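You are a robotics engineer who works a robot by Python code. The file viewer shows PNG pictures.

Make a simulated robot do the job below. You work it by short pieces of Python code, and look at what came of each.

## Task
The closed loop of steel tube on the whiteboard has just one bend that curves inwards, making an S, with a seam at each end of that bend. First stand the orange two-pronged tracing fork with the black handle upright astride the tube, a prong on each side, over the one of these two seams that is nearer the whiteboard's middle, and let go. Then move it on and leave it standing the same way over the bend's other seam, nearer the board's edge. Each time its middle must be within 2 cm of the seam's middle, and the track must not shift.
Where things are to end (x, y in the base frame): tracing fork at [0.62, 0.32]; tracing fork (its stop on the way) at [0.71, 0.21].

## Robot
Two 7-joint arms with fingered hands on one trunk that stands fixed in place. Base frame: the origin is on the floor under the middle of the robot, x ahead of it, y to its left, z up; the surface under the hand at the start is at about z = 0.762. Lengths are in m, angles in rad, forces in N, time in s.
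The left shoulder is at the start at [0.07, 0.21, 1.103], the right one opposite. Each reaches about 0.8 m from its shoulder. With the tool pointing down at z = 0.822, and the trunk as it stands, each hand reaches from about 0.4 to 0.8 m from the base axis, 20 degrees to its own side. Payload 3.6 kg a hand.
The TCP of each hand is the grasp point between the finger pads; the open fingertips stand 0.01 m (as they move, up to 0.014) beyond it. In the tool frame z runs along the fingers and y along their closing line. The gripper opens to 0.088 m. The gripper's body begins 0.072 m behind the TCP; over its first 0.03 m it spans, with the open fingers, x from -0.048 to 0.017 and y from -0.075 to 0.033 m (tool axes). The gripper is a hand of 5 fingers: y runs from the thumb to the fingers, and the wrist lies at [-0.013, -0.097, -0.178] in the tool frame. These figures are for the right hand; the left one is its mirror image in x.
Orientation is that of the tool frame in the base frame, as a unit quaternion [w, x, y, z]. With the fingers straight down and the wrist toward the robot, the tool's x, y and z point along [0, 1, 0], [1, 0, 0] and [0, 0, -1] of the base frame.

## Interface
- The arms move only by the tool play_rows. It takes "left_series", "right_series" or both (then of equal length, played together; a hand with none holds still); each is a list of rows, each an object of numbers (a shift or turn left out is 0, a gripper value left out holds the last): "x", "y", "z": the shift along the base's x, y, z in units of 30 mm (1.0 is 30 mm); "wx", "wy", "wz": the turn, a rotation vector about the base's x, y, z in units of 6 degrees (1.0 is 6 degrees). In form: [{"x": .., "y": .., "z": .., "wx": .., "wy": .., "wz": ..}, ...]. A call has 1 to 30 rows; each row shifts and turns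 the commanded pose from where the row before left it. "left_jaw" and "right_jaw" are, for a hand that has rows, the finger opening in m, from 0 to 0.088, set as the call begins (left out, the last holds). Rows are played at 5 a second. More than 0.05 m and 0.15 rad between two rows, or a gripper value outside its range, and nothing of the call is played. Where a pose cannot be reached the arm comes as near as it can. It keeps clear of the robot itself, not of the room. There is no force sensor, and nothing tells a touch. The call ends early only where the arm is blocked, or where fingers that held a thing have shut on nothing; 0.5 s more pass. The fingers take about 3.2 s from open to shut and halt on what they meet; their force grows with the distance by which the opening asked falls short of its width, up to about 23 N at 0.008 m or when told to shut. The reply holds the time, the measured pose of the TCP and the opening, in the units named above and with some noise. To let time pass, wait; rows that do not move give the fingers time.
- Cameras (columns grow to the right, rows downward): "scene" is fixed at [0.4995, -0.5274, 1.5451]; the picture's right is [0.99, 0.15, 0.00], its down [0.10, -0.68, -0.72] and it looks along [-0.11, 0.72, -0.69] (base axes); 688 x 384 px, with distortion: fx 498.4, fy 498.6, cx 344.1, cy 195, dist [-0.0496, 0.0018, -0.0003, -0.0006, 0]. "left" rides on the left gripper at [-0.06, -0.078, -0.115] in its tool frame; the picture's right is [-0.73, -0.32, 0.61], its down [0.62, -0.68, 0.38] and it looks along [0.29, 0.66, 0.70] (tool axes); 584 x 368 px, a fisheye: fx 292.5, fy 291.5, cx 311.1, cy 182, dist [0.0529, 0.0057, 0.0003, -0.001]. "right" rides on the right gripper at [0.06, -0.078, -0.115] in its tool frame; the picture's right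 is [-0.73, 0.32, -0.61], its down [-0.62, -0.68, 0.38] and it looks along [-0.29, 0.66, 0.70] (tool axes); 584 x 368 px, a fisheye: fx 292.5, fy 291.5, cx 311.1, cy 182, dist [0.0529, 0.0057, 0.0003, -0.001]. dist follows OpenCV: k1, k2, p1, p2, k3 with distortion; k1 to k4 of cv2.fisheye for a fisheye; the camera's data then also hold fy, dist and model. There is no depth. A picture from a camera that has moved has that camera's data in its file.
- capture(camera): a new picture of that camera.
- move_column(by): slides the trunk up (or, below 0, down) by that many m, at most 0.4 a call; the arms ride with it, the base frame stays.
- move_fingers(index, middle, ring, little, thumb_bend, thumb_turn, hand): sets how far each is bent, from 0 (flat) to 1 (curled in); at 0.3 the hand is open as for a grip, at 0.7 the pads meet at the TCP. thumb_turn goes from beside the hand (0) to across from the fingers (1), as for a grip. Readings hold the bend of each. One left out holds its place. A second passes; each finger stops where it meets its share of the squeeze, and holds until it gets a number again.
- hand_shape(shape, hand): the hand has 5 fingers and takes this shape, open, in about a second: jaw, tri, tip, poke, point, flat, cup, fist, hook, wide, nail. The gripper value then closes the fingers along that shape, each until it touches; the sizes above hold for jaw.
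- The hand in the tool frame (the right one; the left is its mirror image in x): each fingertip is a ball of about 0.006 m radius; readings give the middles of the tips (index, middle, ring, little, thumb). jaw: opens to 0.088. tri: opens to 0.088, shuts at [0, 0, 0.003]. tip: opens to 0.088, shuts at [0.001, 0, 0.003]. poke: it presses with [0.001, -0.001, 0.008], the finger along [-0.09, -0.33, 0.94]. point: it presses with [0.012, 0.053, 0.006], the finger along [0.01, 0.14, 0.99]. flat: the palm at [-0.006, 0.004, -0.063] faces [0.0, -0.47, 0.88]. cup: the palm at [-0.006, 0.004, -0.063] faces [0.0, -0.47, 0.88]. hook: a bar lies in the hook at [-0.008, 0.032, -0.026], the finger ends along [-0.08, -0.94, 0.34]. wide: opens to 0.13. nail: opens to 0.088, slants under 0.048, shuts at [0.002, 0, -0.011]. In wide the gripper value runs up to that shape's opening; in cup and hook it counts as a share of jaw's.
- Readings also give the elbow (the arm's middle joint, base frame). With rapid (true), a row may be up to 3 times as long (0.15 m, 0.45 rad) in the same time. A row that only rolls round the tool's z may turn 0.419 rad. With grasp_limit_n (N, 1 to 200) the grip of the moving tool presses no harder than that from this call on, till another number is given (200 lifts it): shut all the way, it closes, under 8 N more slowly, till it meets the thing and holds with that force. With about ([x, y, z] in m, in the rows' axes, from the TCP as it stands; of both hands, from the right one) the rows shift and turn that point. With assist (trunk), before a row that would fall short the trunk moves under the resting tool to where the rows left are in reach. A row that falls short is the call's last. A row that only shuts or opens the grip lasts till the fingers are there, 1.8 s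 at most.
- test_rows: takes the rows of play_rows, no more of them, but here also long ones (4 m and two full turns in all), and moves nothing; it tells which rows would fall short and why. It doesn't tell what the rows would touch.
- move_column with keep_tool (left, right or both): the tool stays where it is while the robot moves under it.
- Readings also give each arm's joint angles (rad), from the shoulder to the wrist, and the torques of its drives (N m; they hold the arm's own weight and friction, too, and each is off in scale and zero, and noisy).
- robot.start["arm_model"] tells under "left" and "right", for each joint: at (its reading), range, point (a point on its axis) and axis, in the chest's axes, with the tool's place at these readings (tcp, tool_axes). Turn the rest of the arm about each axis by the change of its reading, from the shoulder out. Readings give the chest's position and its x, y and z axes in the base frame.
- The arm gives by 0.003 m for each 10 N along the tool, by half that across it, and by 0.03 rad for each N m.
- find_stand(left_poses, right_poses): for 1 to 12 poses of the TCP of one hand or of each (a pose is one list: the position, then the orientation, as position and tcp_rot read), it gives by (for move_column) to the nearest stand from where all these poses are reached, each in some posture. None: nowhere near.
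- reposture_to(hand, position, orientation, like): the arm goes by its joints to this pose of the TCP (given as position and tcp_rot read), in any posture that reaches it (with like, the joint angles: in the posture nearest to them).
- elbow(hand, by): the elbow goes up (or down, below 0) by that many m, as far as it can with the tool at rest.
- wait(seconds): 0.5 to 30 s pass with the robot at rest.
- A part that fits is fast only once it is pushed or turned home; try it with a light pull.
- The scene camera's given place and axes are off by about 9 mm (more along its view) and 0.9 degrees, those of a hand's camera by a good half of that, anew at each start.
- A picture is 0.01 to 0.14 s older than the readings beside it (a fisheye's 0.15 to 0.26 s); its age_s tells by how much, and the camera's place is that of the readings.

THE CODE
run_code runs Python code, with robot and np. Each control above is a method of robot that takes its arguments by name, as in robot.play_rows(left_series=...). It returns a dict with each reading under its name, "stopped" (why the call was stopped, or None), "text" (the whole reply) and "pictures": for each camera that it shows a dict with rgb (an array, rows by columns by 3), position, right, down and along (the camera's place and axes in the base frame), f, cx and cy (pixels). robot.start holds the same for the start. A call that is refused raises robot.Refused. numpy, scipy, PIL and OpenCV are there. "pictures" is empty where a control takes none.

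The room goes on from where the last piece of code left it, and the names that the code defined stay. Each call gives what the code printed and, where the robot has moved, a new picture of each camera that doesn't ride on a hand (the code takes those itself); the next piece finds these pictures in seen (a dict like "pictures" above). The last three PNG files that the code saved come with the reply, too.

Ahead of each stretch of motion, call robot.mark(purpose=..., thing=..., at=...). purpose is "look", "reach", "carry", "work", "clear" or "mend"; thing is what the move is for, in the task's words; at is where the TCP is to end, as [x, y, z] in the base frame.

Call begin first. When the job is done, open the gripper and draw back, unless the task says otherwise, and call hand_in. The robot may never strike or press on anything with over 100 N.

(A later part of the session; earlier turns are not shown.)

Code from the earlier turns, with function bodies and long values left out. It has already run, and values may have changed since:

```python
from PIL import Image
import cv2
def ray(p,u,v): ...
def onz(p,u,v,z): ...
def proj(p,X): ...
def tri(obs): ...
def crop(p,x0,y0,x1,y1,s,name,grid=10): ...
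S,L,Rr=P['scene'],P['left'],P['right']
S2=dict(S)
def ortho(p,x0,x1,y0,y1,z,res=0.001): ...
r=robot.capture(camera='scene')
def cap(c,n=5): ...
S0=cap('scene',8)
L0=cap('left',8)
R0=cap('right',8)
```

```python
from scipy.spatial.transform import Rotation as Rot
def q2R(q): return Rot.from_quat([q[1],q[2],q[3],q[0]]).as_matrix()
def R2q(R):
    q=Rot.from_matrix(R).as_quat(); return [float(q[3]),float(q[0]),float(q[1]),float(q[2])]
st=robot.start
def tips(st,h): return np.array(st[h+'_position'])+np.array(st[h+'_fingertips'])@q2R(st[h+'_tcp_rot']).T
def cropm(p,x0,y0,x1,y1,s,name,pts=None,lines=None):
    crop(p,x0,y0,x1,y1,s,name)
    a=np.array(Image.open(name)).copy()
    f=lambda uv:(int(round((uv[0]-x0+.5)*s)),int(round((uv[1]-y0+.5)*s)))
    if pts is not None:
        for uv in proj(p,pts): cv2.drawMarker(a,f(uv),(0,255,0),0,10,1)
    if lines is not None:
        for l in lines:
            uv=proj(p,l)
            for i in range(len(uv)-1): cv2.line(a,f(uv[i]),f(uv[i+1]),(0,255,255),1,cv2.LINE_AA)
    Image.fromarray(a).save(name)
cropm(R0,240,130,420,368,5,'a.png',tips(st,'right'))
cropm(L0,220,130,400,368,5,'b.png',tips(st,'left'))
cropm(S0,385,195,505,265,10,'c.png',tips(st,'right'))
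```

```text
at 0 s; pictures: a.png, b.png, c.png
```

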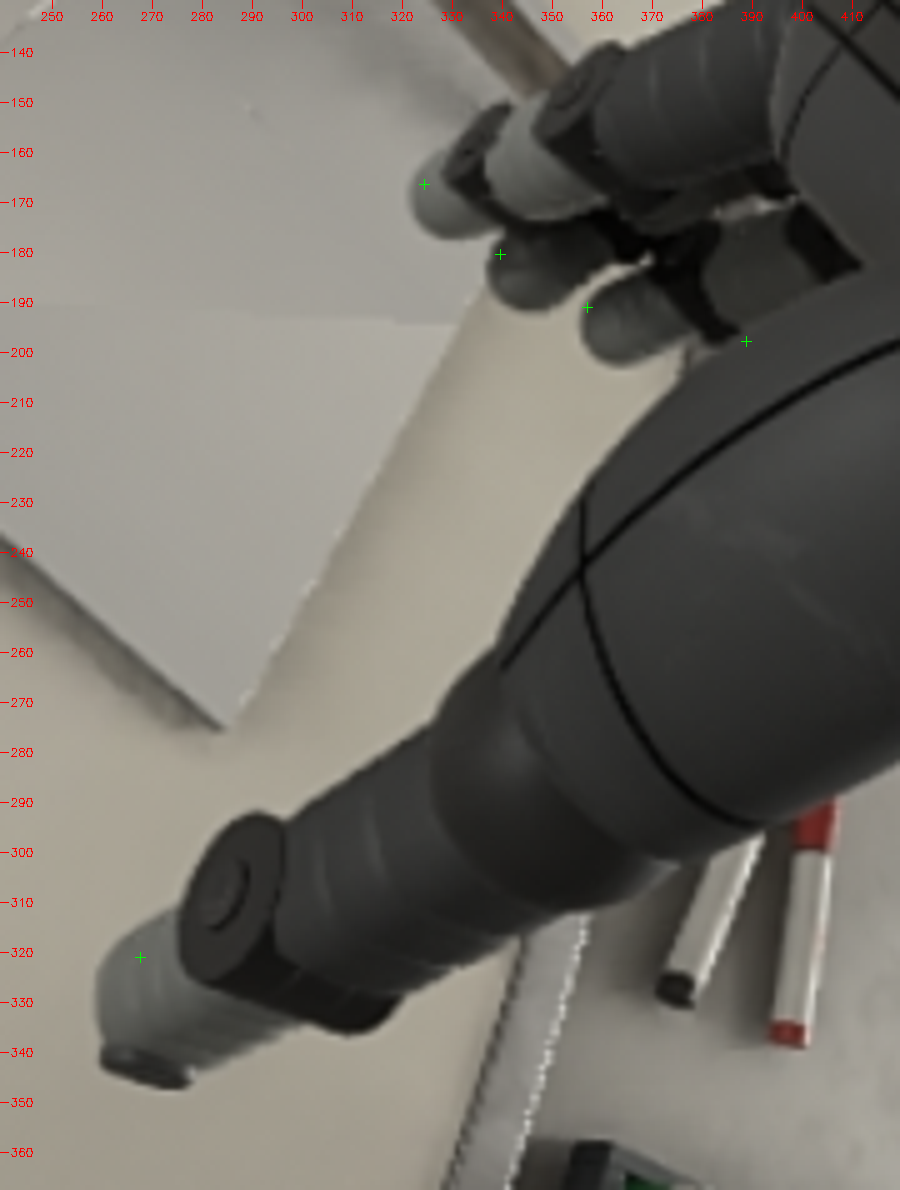

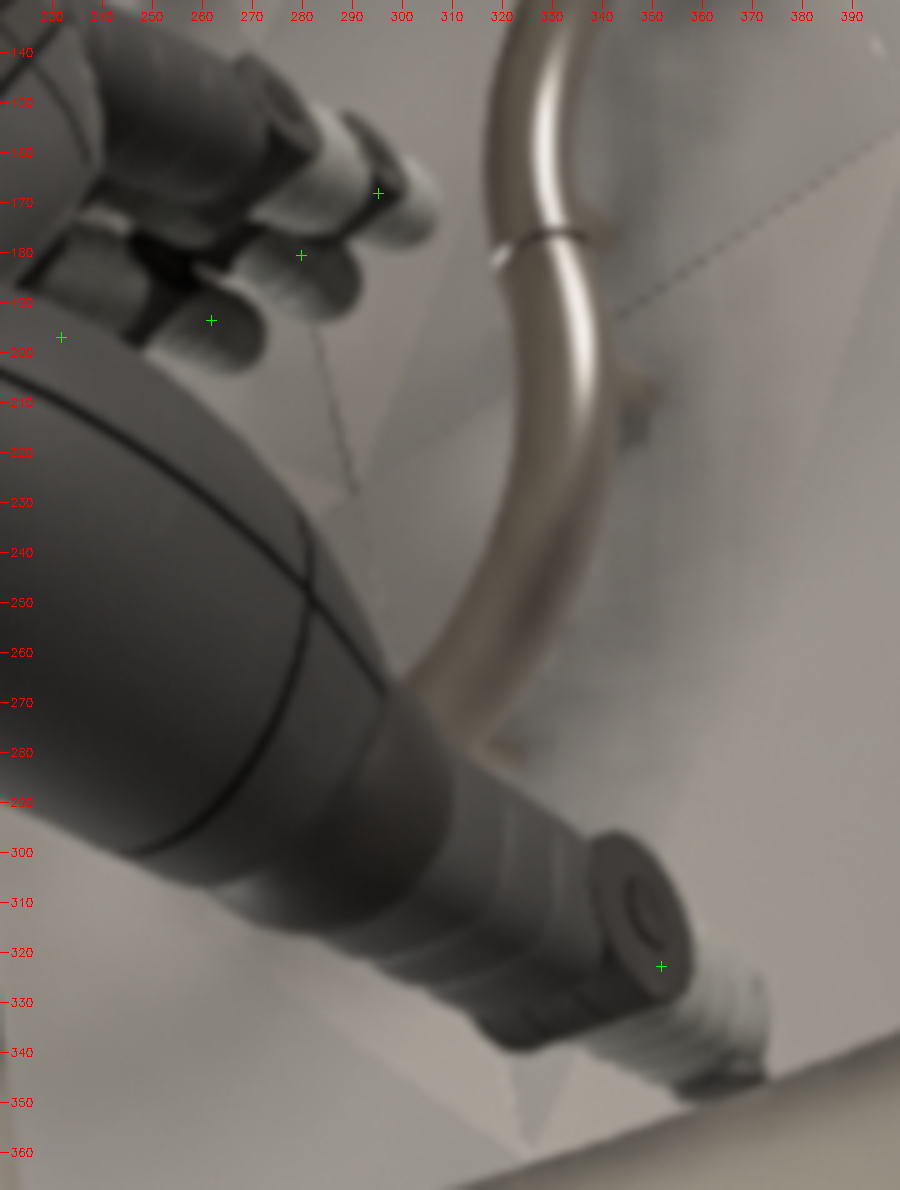

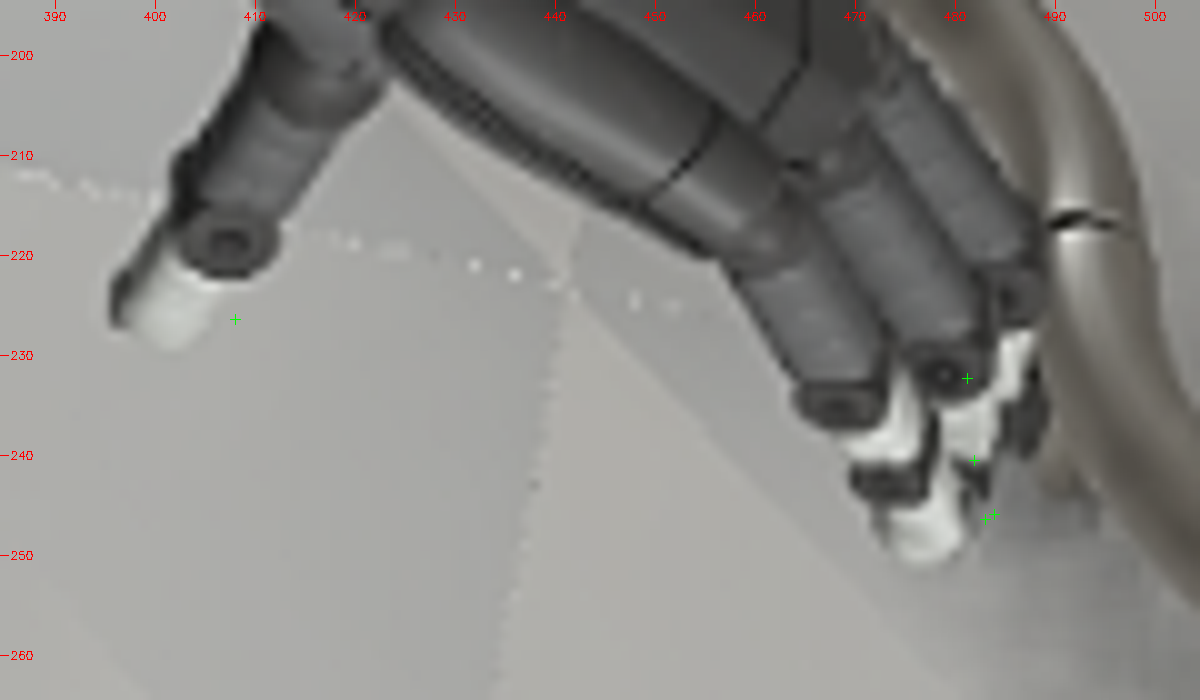

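```python
from scipy.optimize import least_squares
def corr(p,c):
    q=dict(p);Rm=np.array([p['right'],p['down'],p['along']]).T
    U,_,Vt=np.linalg.svd(Rm);Rm=U@Vt
    q['position']=np.array(p['position'])+Rm@c[:3]
    R2=Rm@Rot.from_rotvec(c[3:]).as_matrix();q['right'],q['down'],q['along']=R2.T
    return q
V={'S':(S0,0),'L':(L0,1),'R':(R0,2)}
OB={'J1':{'R':(42.1,128.1),'L':(404,152.5),'S':(440.9,223)},
'J2':{'R':(227.7,148.5),'L':(442.75,8.25),'S':(537.75,325.25)},
'A':{'R':(187.9,187.3),'L':(480.25,31.25),'S':(481.25,312.75)},
'J3':{'R':(221.1,34.1),'S':(637.75,264)},
'J4':{'R':(148.5,66.5),'L':(352,75.75),'S':(537.25,243)},
'J5':{'R':(138.5,235),'L':(526,65.5),'S':(429,300)},
'patch':{'R':(258.5,70.5),'S':(648.5,312)},
's1':{'R':(99.6,75),'L':(361.25,91.75),'S':(493.6,219)},
's2':{'R':(4.3,62.1),'L':(327.75,180.3)},
's3':{'R':(195.5,90),'S':(545.4,267.75)},
's4':{'R':(192.8,31.8),'L':(322.75,39.3),'S':(594.5,238.5)},
'smudge':{'R':(167,353),'S':(363.25,347.5)}}
plane={'J1':0,'J2':0,'A':0,'J3':0,'J4':0,'J5':0,'patch':0,'s1':1,'s2':1,'s3':1,'s4':1,'smudge':2}
nom=np.array([[0.005,0.049,0.002],[-0.009,0.05,0.003],[-0.023,0.05,0],[-0.036,0.048,-0.016],[0,-0.05,0.001]])
def T(st,h,pts): return np.array(st[h+'_position'])+np.array(pts)@q2R(st[h+'_tcp_rot']).T
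tR=T(st,'right',nom);tL=T(st,'left',nom*[-1,1,1])
KN=[('R',tR[0],(329.5,169.1),3),('R',tR[1],(345.5,183.1),3),('R',tR[2],(363.9,194.1),3),('R',tR[4],(270.5,329.5),7),
('L',tL[0],(299.5,171.1),3),('L',tL[1],(283.5,185.7),3),('L',tL[2],(264.5,195.9),3),('L',tL[4],(361.5,333.5),7),
('S',tR[4],(401.5,225.3),1.5),('S',tR[3],(476.8,246.8),1.5)]
def bundle():
    names=list(OB)
    X0=[tri([(V[k][0],*uv) for k,uv in OB[n].items()])[0] for n in names]
    def res(x):
        C=x[:18].reshape(3,6);zs=x[18:21];X=x[21:].reshape(-1,3);r=[]
        cs={k:corr(p,C[i]) for k,(p,i) in V.items()}
        for n,Xi in zip(names,X):
            for k,uv in OB[n].items(): r+=list((proj(cs[k],Xi)[0]-uv)/0.8)
            if n in plane: r.append((Xi[2]-zs[plane[n]])/0.0005)
        for k,Xi,uv,s in KN: r+=list((proj(cs[k],Xi)[0]-uv)/s)
        r+=list(C[0]/[.005,.005,.008,.009,.009,.009])+list(C[1]/[.003,.003,.004,.005,.005,.005])+list(C[2]/[.003,.003,.004,.005,.005,.005])
        r.append((zs[2]-0.762)/0.003)
        return np.array(r)
    s=least_squares(res,np.r_[np.zeros(18),0.768,0.815,0.762,np.ravel(X0)],x_scale=0.005)
    C=s.x[:18].reshape(3,6);X=dict(zip(names,s.x[21:].reshape(-1,3)))
    sd=np.sqrt(np.diag(np.linalg.inv(s.jac.T@s.jac)))
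    print('cost',s.cost,len(s.fun)-len(s.x),'\n',C,s.x[18:21],sd[18:21])
    for i,n in enumerate(names): print(n,X[n],sd[21+3*i:24+3*i],{k:(proj(corr(V[k][0],C[V[k][1]]),X[n])[0]-uv).round(1).tolist() for k,uv in OB[n].items()})
    for k,Xi,uv,sg in KN: print(k,(proj(corr(V[k][0],C[V[k][1]]),Xi)[0]-uv).round(1),end=' ')
    return C,X,s.x[18:21]
C,X,zs=bundle()
Sc=corr(S0,C[0])
print(onz(Sc,296,339,.762),onz(Sc,326.5,347.5,.762))
g=dict(S0);g['rgb']=(255*(S0['rgb']/255.)**0.6).astype(np.uint8)
crop(g,280,255,345,355,12,'a.png',5)
crop(g,250,230,400,384,7,'b.png',10)
```

```text
cost 13.426630850527541 56 
 [[ 0.0021 -0.0004  0.0023 -0.0038  0.0104 -0.0155]
 [-0.0022 -0.0021  0.0047 -0.0014 -0.0029  0.0014]
 [-0.0018 -0.0019  0.0018 -0.004  -0.0031  0.0016]] [0.7736 0.8149 0.7628] [0.0024 0.0024 0.0023]
J1 [0.6092 0.219  0.7737] [0.0019 0.0015 0.0025] {'R': [-0.5, -0.0], 'L': [0.1, -0.0], 'S': [0.5, 0.5]}
J2 [ 0.7851 -0.0013  0.7736] [0.0025 0.0015 0.0025] {'R': [0.1, 0.6], 'L': [-0.2, 0.0], 'S': [0.3, -0.5]}
A [0.6852 0.009  0.7736] [0.002  0.0014 0.0025] {'R': [0.1, 0.2], 'L': [0.1, 0.2], 'S': [0.4, -0.3]}
J3 [1.0061 0.1738 0.7737] [0.0041 0.0025 0.0025] {'R': [-0.2, 0.3], 'S': [0.2, -0.1]}
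J4 [0.8082 0.1969 0.7736] [0.0028 0.0017 0.0025] {'R': [-0.8, 0.0], 'L': [0.2, -0.4], 'S': [0.6, 0.1]}
J5 [0.5876 0.0216 0.7736] [0.0017 0.0013 0.0025] {'R': [0.8, -0.3], 'L': [-0.1, 0.2], 'S': [-1.0, -0.5]}
patch [0.9962 0.0583 0.7736] [0.0039 0.0022 0.0025] {'R': [0.0, 0.3], 'S': [0.1, -0.2]}
s1 [0.7077 0.2084 0.8149] [0.0024 0.0015 0.0024] {'R': [0.4, -0.4], 'L': [0.0, 0.3], 'S': [-0.6, 0.4]}
s2 [0.6214 0.3152 0.8149] [0.0021 0.0019 0.0025] {'R': [-0.2, -0.3], 'L': [0.2, -0.1]}
s3 [0.7996 0.098  0.815 ] [0.0027 0.0016 0.0025] {'R': [-0.5, 0.4], 'S': [0.5, 0.1]}
s4 [0.9055 0.1888 0.8148] [0.0035 0.0019 0.0025] {'R': [0.9, -0.3], 'L': [-0.5, 0.2], 'S': [-0.9, 0.2]}
smudge [ 0.4818 -0.0886  0.7628] [0.0017 0.0015 0.0024] {'R': [-0.1, 0.1], 'S': [0.1, 0.2]}
R [-0.5 -0.7] R [-1.5 -1.1] R [-1.8 -0.4] R [ 1.4 -3.3] L [-1.1 -1. ] L [-0.4 -1.8] L [ 0.2 -0.2] L [-2.9 -2.2] S [-0.8  0.5] S [0.2 0.1] [ 0.3636 -0.0909  0.762 ] [ 0.419  -0.0982  0.762 ]
at 0 s; pictures: a.png, b.png
```

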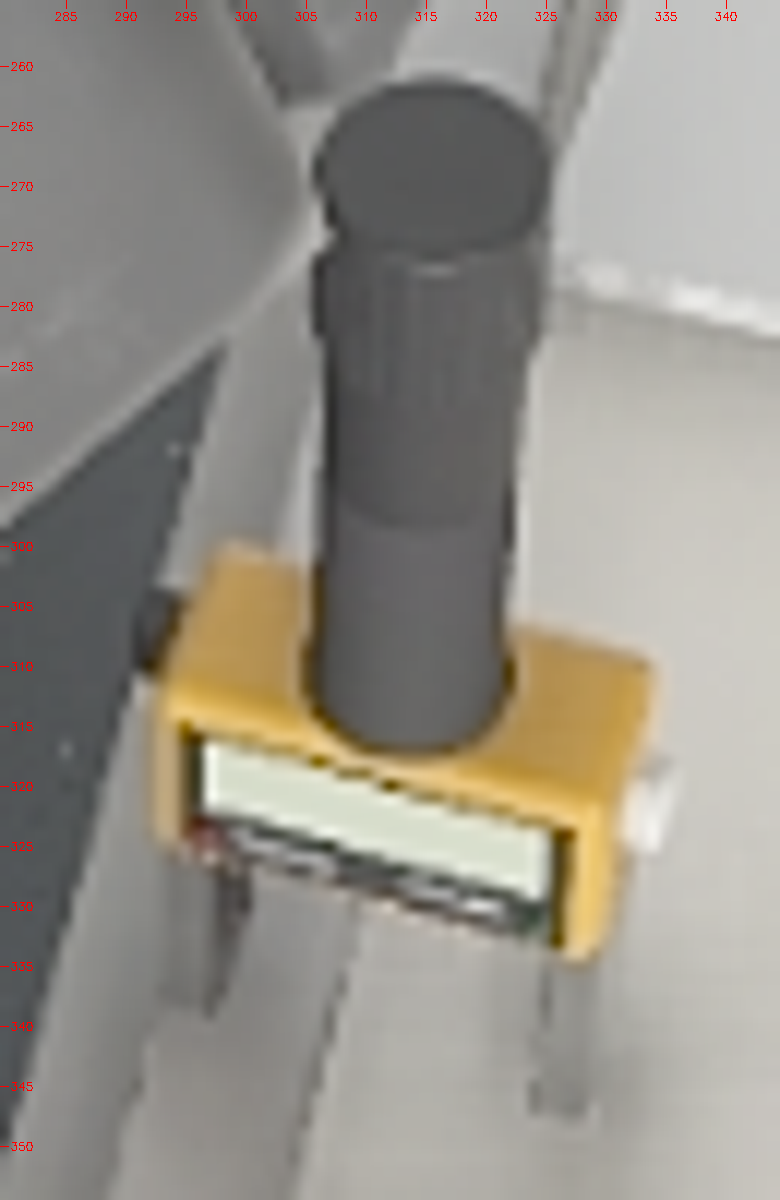

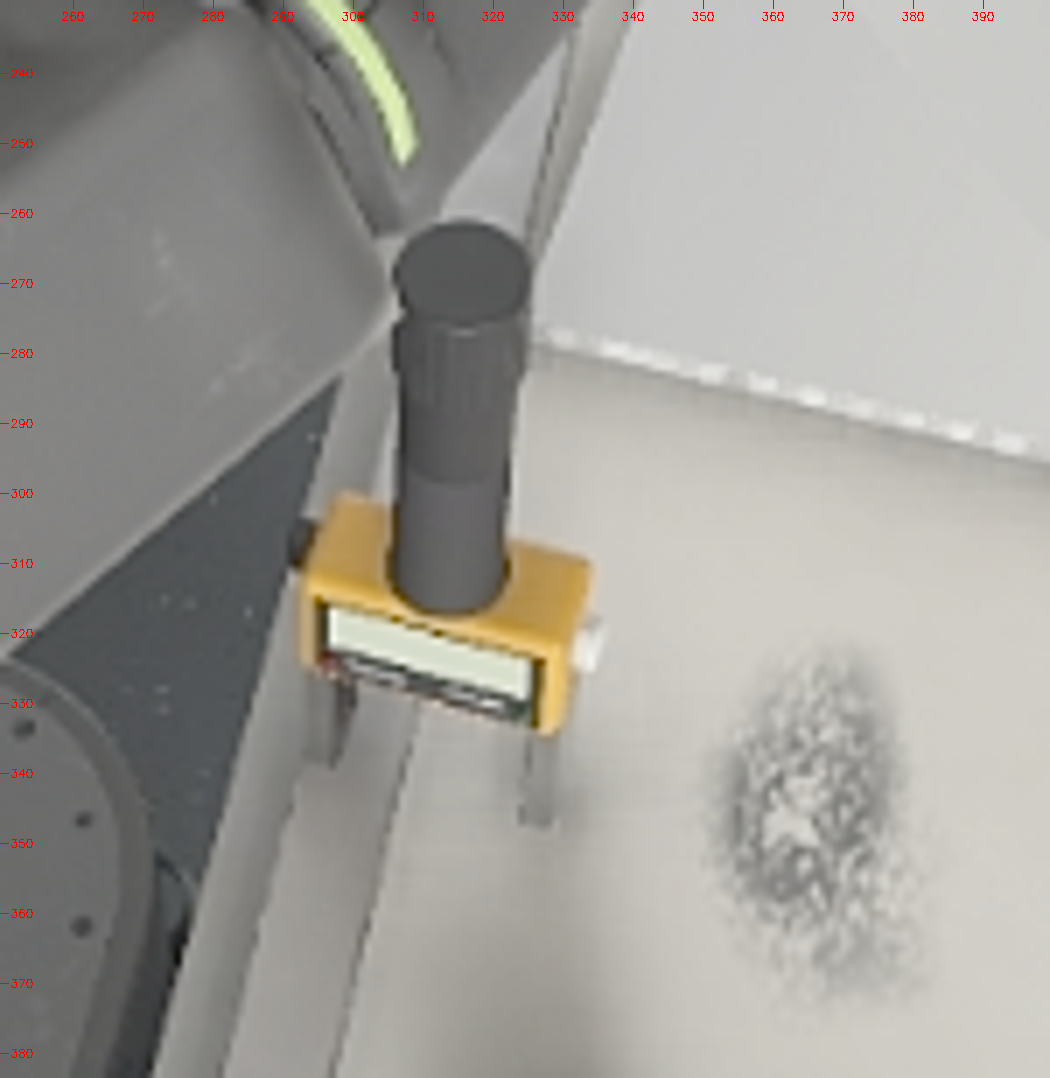

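```python
def Rz(d): return Rot.from_euler('z',d,degrees=True).as_matrix()
def fres(x):
    cx,cy,yaw,w,d,h1,h2,H,po,pi,pd=x
    F=lambda p:np.array([cx,cy,0.7625])+np.array(p)@Rz(yaw).T
    ob=[((-w,d,h2),(298,299.5)),((w,d,h2),(334.5,309.5)),((w,-d,h2),(330.3,321.8)),((-w,-d,h2),(293,311.5)),((-w,-d,h1),(292.7,325)),((w,-d,h1),(329.3,335)),
    ((-po,-pd,0),(293,338.3)),((-pi,-pd,0),(297.5,339.3)),((pi,-pd,0),(323.8,346.8)),((po,-pd,0),(328.5,348)),((0,0,H),(315.5,268)),((0,0,h2),(313.6,310.3))]
    r=[proj(Sc,F(p))[0]-uv for p,uv in ob]
    return np.r_[np.ravel(r),(pd-d+PD)/0.0005]
for PD in [0,0.003]:
    s=least_squares(fres,[.39,-.08,-8,.033,.013,.05,.08,.17,.03,.025,.012],x_scale=[.01,.01,5]+[.01]*8);print(s.x,s.cost)
top=np.array([s.x[0],s.x[1],.7625+s.x[7]]);print('diam',19.7*((top-Sc['position'])@Sc['along'])/498.4)
Rdown=np.array([[0,1,0],[1,0,0],[0,0,-1.]]).T
def pose(p,yaw): return list(map(float,p))+R2q(Rz(yaw)@Rdown)
for h in ['left','right']:
  for nm,p in [('fork',[.393,-.083,.90]),('s1',[.708,.208,.91]),('s2',[.62,.318,.91])]:
    out=[]
    for yaw in [-120,-90,-60,-45,-30,0,30,45,60,90,120]:
        r=robot.find_stand(**{h+'_poses':[pose(p,yaw)]})
        out.append((yaw,r.get('by')))
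    print(h,nm,out)
print(r)
```

```text
[ 0.3947 -0.0807 -8.5208  0.0321  0.0133  0.0423  0.0814  0.1933  0.0324
  0.0241  0.0136] 13.577763180037799
[ 0.395  -0.0833 -8.4798  0.0319  0.0134  0.0468  0.0853  0.1966  0.0324
  0.0241  0.0108] 17.80652783256112
diam 0.028899895860282274
left fork [(-120, 0.0), (-90, 0.0), (-60, 0.0), (-45, 0.0), (-30, 0.0), (0, 0.0), (30, 0.0), (45, 0.0), (60, None), (90, None), (120, None)]
left s1 [(-120, None), (-90, None), (-60, None), (-45, None), (-30, 0.0), (0, 0.0), (30, 0.0), (45, 0.0), (60, None), (90, None), (120, None)]
left s2 [(-120, None), (-90, None), (-60, 0.0), (-45, 0.0), (-30, 0.0), (0, 0.0), (30, 0.0), (45, 0.0), (60, 0.0), (90, 0.0), (120, None)]
right fork [(-120, 0.0), (-90, 0.0), (-60, 0.0), (-45, 0.0), (-30, 0.0), (0, 0.0), (30, 0.0), (45, 0.0), (60, 0.0), (90, 0.0), (120, 0.0)]
right s1 [(-120, None), (-90, None), (-60, None), (-45, None), (-30, None), (0, None), (30, None), (45, None), (60, None), (90, None), (120, None)]
right s2 [(-120, None), (-90, None), (-60, None), (-45, None), (-30, None), (0, None), (30, None), (45, None), (60, None), (90, None), (120, None)]
{'stopped': None, 'text': 'by: None', 'by': None, 'pictures': {}}
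at 0 s; pictures: scene
```

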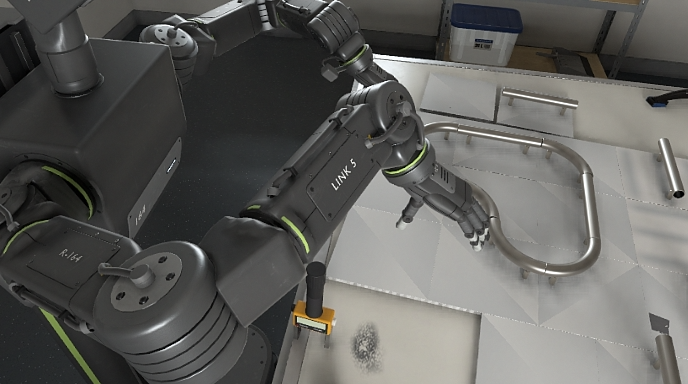

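```python
CMD={h:[np.array(st[h+'_position']),Rdown.copy()] for h in ['left','right']}
def rows_from(p0,R0_,poses):
    rows=[];p=p0;R=R0_
    for q,Q in poses:
        d=(np.array(q)-p)/0.03;w=Rot.from_matrix(Q@R.T).as_rotvec(degrees=True)/6
        rows.append(dict(x=float(d[0]),y=float(d[1]),z=float(d[2]),wx=float(w[0]),wy=float(w[1]),wz=float(w[2])));p=np.array(q);R=Q
    return rows
def ease(n): 
    t=np.arange(1,n+1)/n; return 0.5*(1-np.cos(np.pi*t))
from math import comb
def bez(pts,R0_,R1,n,ss=None):
    pts=np.array(pts,float);k=len(pts)-1;w=Rot.from_matrix(R1@R0_.T).as_rotvec()
    return [(sum(comb(k,i)*s**i*(1-s)**(k-i)*pts[i] for i in range(k+1)),Rot.from_rotvec(w*s).as_matrix()@R0_) for s in (ease(n) if ss is None else ss)]
Y=lambda d:Rz(d)@Rdown
for y0 in [-10,-20,-28]:
    wl=[([.41,.02,1.01],Y(y0)),([.395,-.081,.985],Y(y0)),([.395,-.081,.93],Y(y0)),([.395,-.081,.97],Y(y0)),([.55,.07,1.02],Y(y0)),([.708,.208,1.02],Y(y0+2)),([.708,.208,.94],Y(y0+2)),([.708,.208,1.01],Y(y0+2)),([.69,.28,1.01],Y(y0+47)),([.62,.318,1.01],Y(y0+92)),([.62,.318,.94],Y(y0+92))]
    wr=[([.45,-.43,1.047],Y(-15))]*len(wl)
    r=robot.test_rows(left_series=rows_from(*CMD['left'],wl),right_series=rows_from(*CMD['right'],wr));print(y0,r['text'])
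def camat(p,R,h='left'):
    base=L0 if h=='left' else R0
    Rs=q2R(st[h+'_tcp_rot']);ps=np.array(st[h+'_position']);q=dict(base);M=R@Rs.T
    q['position']=np.array(p)+M@(base['position']-ps)
    for k in ['right','down','along']:q[k]=M@base[k]
    return q
fk=np.array([[.395,-.081,.956],[.395,-.081,.844],[.367,-.077,.763],[.423,-.085,.763]])
for p in [[.42,.08,1.0],[.41,.02,1.0],[.40,-.02,1.0],[.395,-.081,.985],[.395,-.081,.93]]:
    print(p,proj(camat(p,Y(-20)),fk).round(0).tolist())
```

```text
-10 left hand would fall short: row 10 (row 10: joint 3, 6 at its end (1 is at the shoulder); short by 0.006 m and 0.07 rad; another posture of the arm reaches the last pose; with assist the robot looks for a place from which the rows are in reach)
right hand would fall short: row 1, 2, 3, 4, 5, 6, 7, 8, 9, 10, 11 (row 1: joint 1, 3, 6 at its end (1 is at the shoulder); short by 0.009 m and 0.0 rad; another posture of the arm reaches the last pose; with assist the robot looks for a place from which the rows are in reach)
left fingertips at the last pose, as now bent (base frame): [[0.63, 0.365, 0.938], [0.616, 0.368, 0.937], [0.602, 0.37, 0.94], [0.589, 0.37, 0.956], [0.611, 0.268, 0.939]]
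right fingertips at the last pose, as now bent (base frame): [[0.497, -0.439, 1.047], [0.494, -0.453, 1.046], [0.49, -0.467, 1.049], [0.485, -0.479, 1.065], [0.4, -0.419, 1.048]]
-20 right hand would fall short: row 1, 2, 3, 4, 5, 6, 7, 8, 9, 10, 11 (row 1: joint 1, 3, 6 at its end (1 is at the shoulder); short by 0.009 m and 0.0 rad; another posture of the arm reaches the last pose; with assist the robot looks for a place from which the rows are in reach)
left fingertips at the last pose, as now bent (base frame): [[0.638, 0.362, 0.938], [0.625, 0.368, 0.937], [0.612, 0.372, 0.94], [0.599, 0.374, 0.956], [0.603, 0.27, 0.939]]
right fingertips at the last pose, as now bent (base frame): [[0.497, -0.439, 1.047], [0.494, -0.453, 1.046], [0.49, -0.467, 1.049], [0.485, -0.479, 1.065], [0.4, -0.419, 1.048]]
-28 right hand would fall short: row 1, 2, 3, 4, 5, 6, 7, 8, 9, 10, 11 (row 1: joint 1, 3, 6 at its end (1 is at the shoulder); short by 0.009 m and 0.0 rad; another posture of the arm reaches the last pose; with assist the robot looks for a place from which the rows are in reach)
left fingertips at the last pose, as now bent (base frame): [[0.644, 0.359, 0.938], [0.632, 0.366, 0.937], [0.619, 0.372, 0.94], [0.607, 0.376, 0.956], [0.596, 0.272, 0.939]]
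right fingertips at the last pose, as now bent (base frame): [[0.497, -0.439, 1.047], [0.494, -0.453, 1.046], [0.49, -0.467, 1.049], [0.485, -0.479, 1.065], [0.4, -0.419, 1.048]]
[0.42, 0.08, 1.0] [[516.0, 63.0], [524.0, 146.0], [545.0, 193.0], [507.0, 167.0]]
[0.41, 0.02, 1.0] [[463.0, 129.0], [486.0, 193.0], [512.0, 233.0], [475.0, 204.0]]
[0.4, -0.02, 1.0] [[416.0, 175.0], [454.0, 224.0], [485.0, 258.0], [451.0, 227.0]]
[0.395, -0.081, 0.985] [[342.0, 246.0], [407.0, 272.0], [447.0, 299.0], [415.0, 264.0]]
[0.395, -0.081, 0.93] [[278.0, 218.0], [382.0, 262.0], [435.0, 296.0], [398.0, 256.0]]
at 0 s; pictures: scene
```

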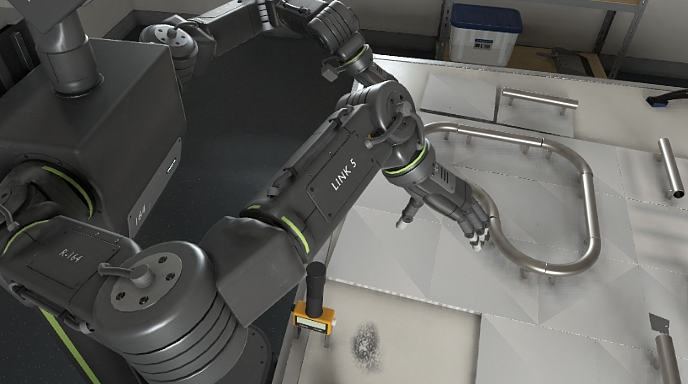

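```python
wl=bez([CMD['left'][0],[.41,.03,1.0]],Rdown,Y(-25),15)
for pr,yr in [([.47,-.42,1.02],0),([.47,-.42,1.02],-30),([.45,-.42,1.0],-15),([.48,-.42,1.03],-15),([.45,-.43,1.02],15)]:
    wr=bez([CMD['right'][0],pr],Rdown,Y(yr),15)
    r=robot.test_rows(left_series=rows_from(*CMD['left'],wl),right_series=rows_from(*CMD['right'],wr));print(pr,yr,r['text'].split('\n')[0][:230])
    print('  cam,wrist px',proj(Sc,np.array(pr)+np.array([[.06,-.078,-.115],[-.013,-.097,-.178]])@Y(yr).T).round().tolist())
```

```text
[0.47, -0.42, 1.02] 0 every row is in reach
  cam,wrist px [[236.0, 397.0], [161.0, 458.0]]
[0.47, -0.42, 1.02] -30 every row is in reach
  cam,wrist px [[292.0, 371.0], [198.0, 387.0]]
[0.45, -0.42, 1.0] -15 every row is in reach
  cam,wrist px [[243.0, 387.0], [156.0, 426.0]]
[0.48, -0.42, 1.03] -15 every row is in reach
  cam,wrist px [[273.0, 377.0], [187.0, 416.0]]
[0.45, -0.43, 1.02] 15 every row is in reach
  cam,wrist px [[184.0, 429.0], [119.0, 512.0]]
at 0 s; pictures: scene
```

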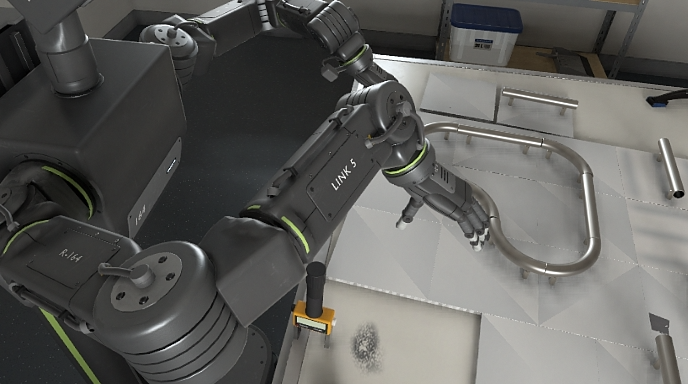

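```python
LAST=[None]
def play(left=None,right=None,**kw):
    a={}
    if left: a['left_series']=rows_from(*CMD['left'],left)
    if right: a['right_series']=rows_from(*CMD['right'],right)
    r=robot.play_rows(**a,**kw);LAST[0]=r
    for h,w in (('left',left),('right',right)):
        if w:
            CMD[h]=[np.array(w[-1][0]),w[-1][1]]
            print(h,'stopped',r['stopped'],'pos',r[h+'_position'],'cmd',CMD[h][0],'rot err deg',Rot.from_matrix(q2R(r[h+'_tcp_rot'])@CMD[h][1].T).as_rotvec(degrees=True).round(2),'w',r[h+'_grip_width'],'\n q',r[h+'_joint angles'],'tau',r[h+'_joint torques'])
    return r
robot.mark(purpose='reach',thing='tracing fork',at=[.395,-.081,.93])
r=play(wl,bez([CMD['right'][0],[.47,-.42,1.02]],Rdown,Y(0),15))
st1=r
L1=cap('left',6);S1=cap('scene',6)
cropm(corr(L1,C[1]),0,0,584,368,2,'a.png',fk)
cropm(corr(L1,C[1]),420,100,550,260,7,'b.png',fk)
```

```text
left stopped None pos [0.4077, 0.0289, 0.9995] cmd [0.41 0.03 1.  ] rot err deg [-0.06  0.1   0.09] w 0.0877 
 q [2.063, 0.644, -1.777, 2.32, 1.285, -1.176, 1.358] tau [10.94, -0.13, 6.31, -2.06, -0.49, 0.07, 0.04]
right stopped None pos [0.4674, -0.4232, 1.0207] cmd [ 0.47 -0.42  1.02] rot err deg [0.   0.16 0.  ] w 0.0878 
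 q [2.271, 1.559, -1.958, 1.944, 1.445, -1.262, 0.405] tau [6.24, -6.33, 5.31, 0.57, -0.21, 0.38, -0.09]
at 4 s; pictures: scene, a.png, b.png
```

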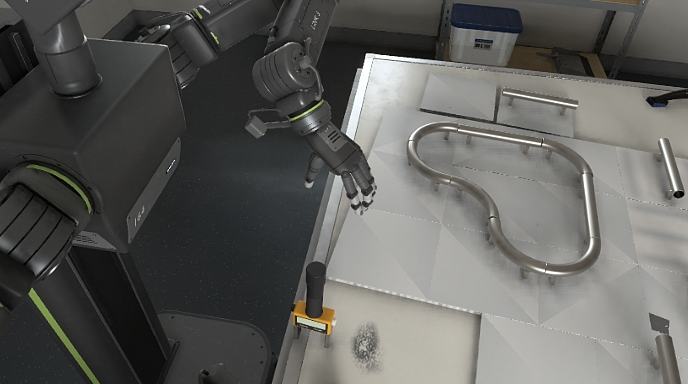

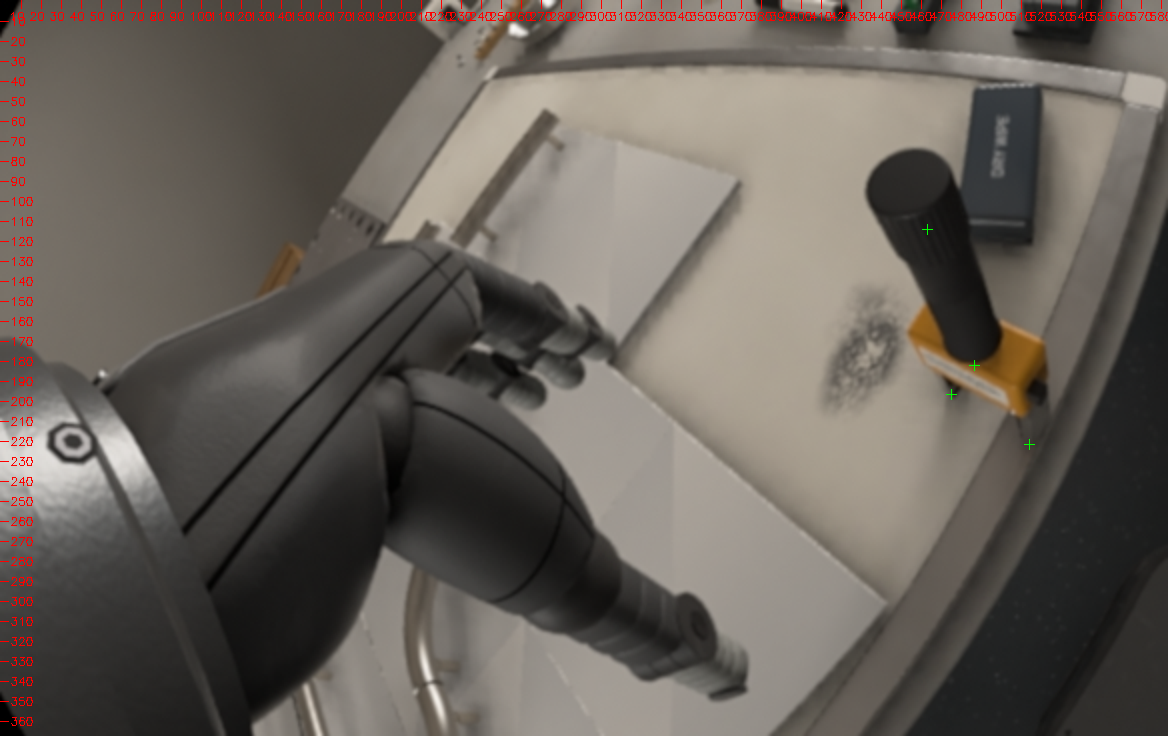

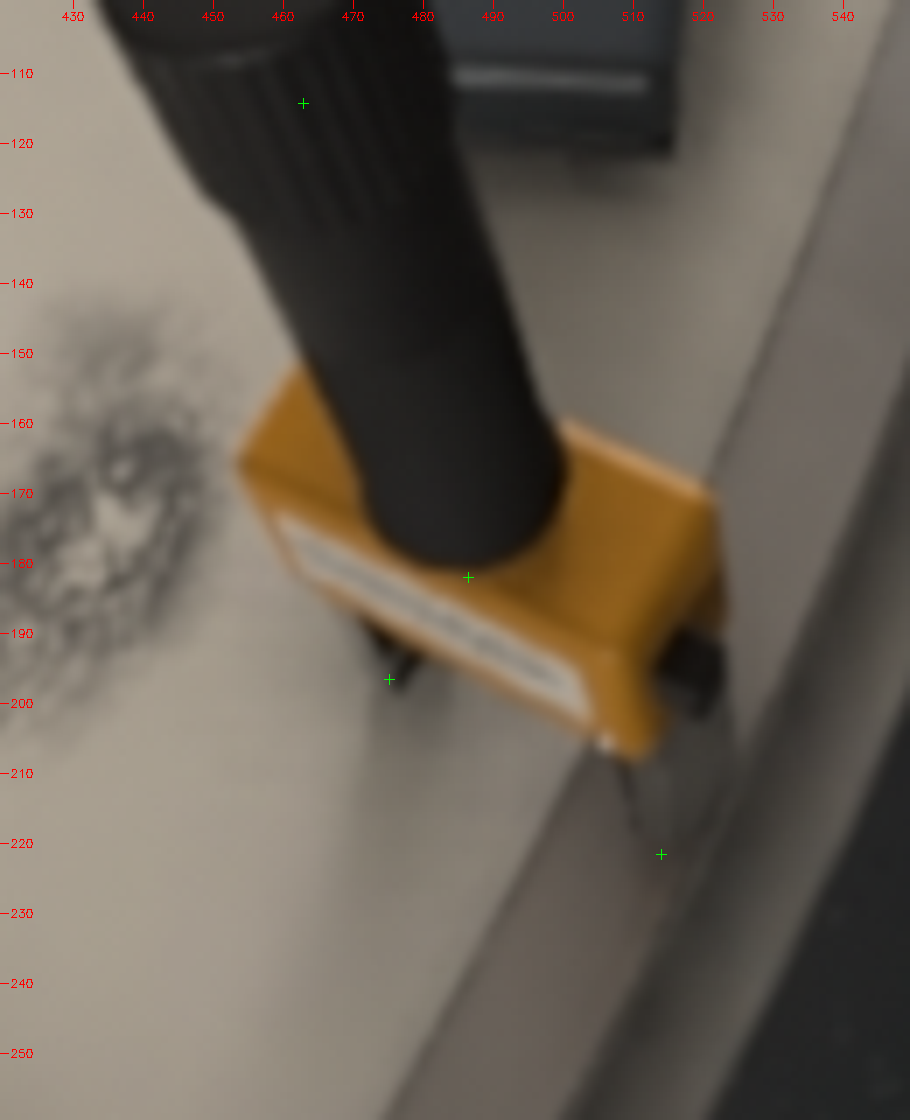

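```python
def gam(p,g=0.6):
    q=dict(p);q['rgb']=(255*(p['rgb']/255.)**g).astype(np.uint8);return q
crop(gam(L1),410,60,550,240,7,'a.png')
crop(gam(L1,.8),190,70,470,368,4,'b.png')
crop(S1,290,110,510,300,6,'c.png')
L1c=corr(L1,C[1])
print(tri([(Sc,315.5,268),(L1c,454.5,91)]))
for a,b in [((298,299.5),(509,194)),((334.5,309.5),(453.5,165.5)),((293,311.5),(522,171))]: print(tri([(Sc,*a),(L1c,*b)]))
for n in ['A','J5','smudge','s1','s2']: print(n,proj(L1c,X[n]))
print(proj(Sc,T(st1,'left',nom*[-1,1,1])))
print(st1['chest position'],st1['chest axes'],L1['position'],camat(st1['left_position'],q2R(st1['left_tcp_rot']))['position'])
```

```text
(array([ 0.4019, -0.0889,  0.9679]), [0.0006, 0.0006])
(array([ 0.3677, -0.0739,  0.8586]), [0.0003, 0.0003])
(array([ 0.4291, -0.0806,  0.8549]), [0.0005, 0.0005])
(array([ 0.3653, -0.0977,  0.8591]), [0.0001, 0.0001])
A [[303.0258 182.2049]]
J5 [[336.6213 212.8261]]
smudge [[436.7656 177.257 ]]
s1 [[221.5892 265.3942]]
s2 [[213.2504 344.5375]]
[[357.4207 212.6866]
 [362.8199 208.0653]
 [367.6883 201.4675]
 [371.5407 188.7924]
 [307.3413 185.1975]]
[0.0016, -0.002, 1.1026] [[1.0, 0.0, -0.0021], [0.0, 1.0, 0.0011], [0.0021, -0.0011, 1.0]] [0.3109 0.0084 1.1156] [0.3102 0.009  1.1145]
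at 4 s; pictures: a.png, b.png, c.png
```

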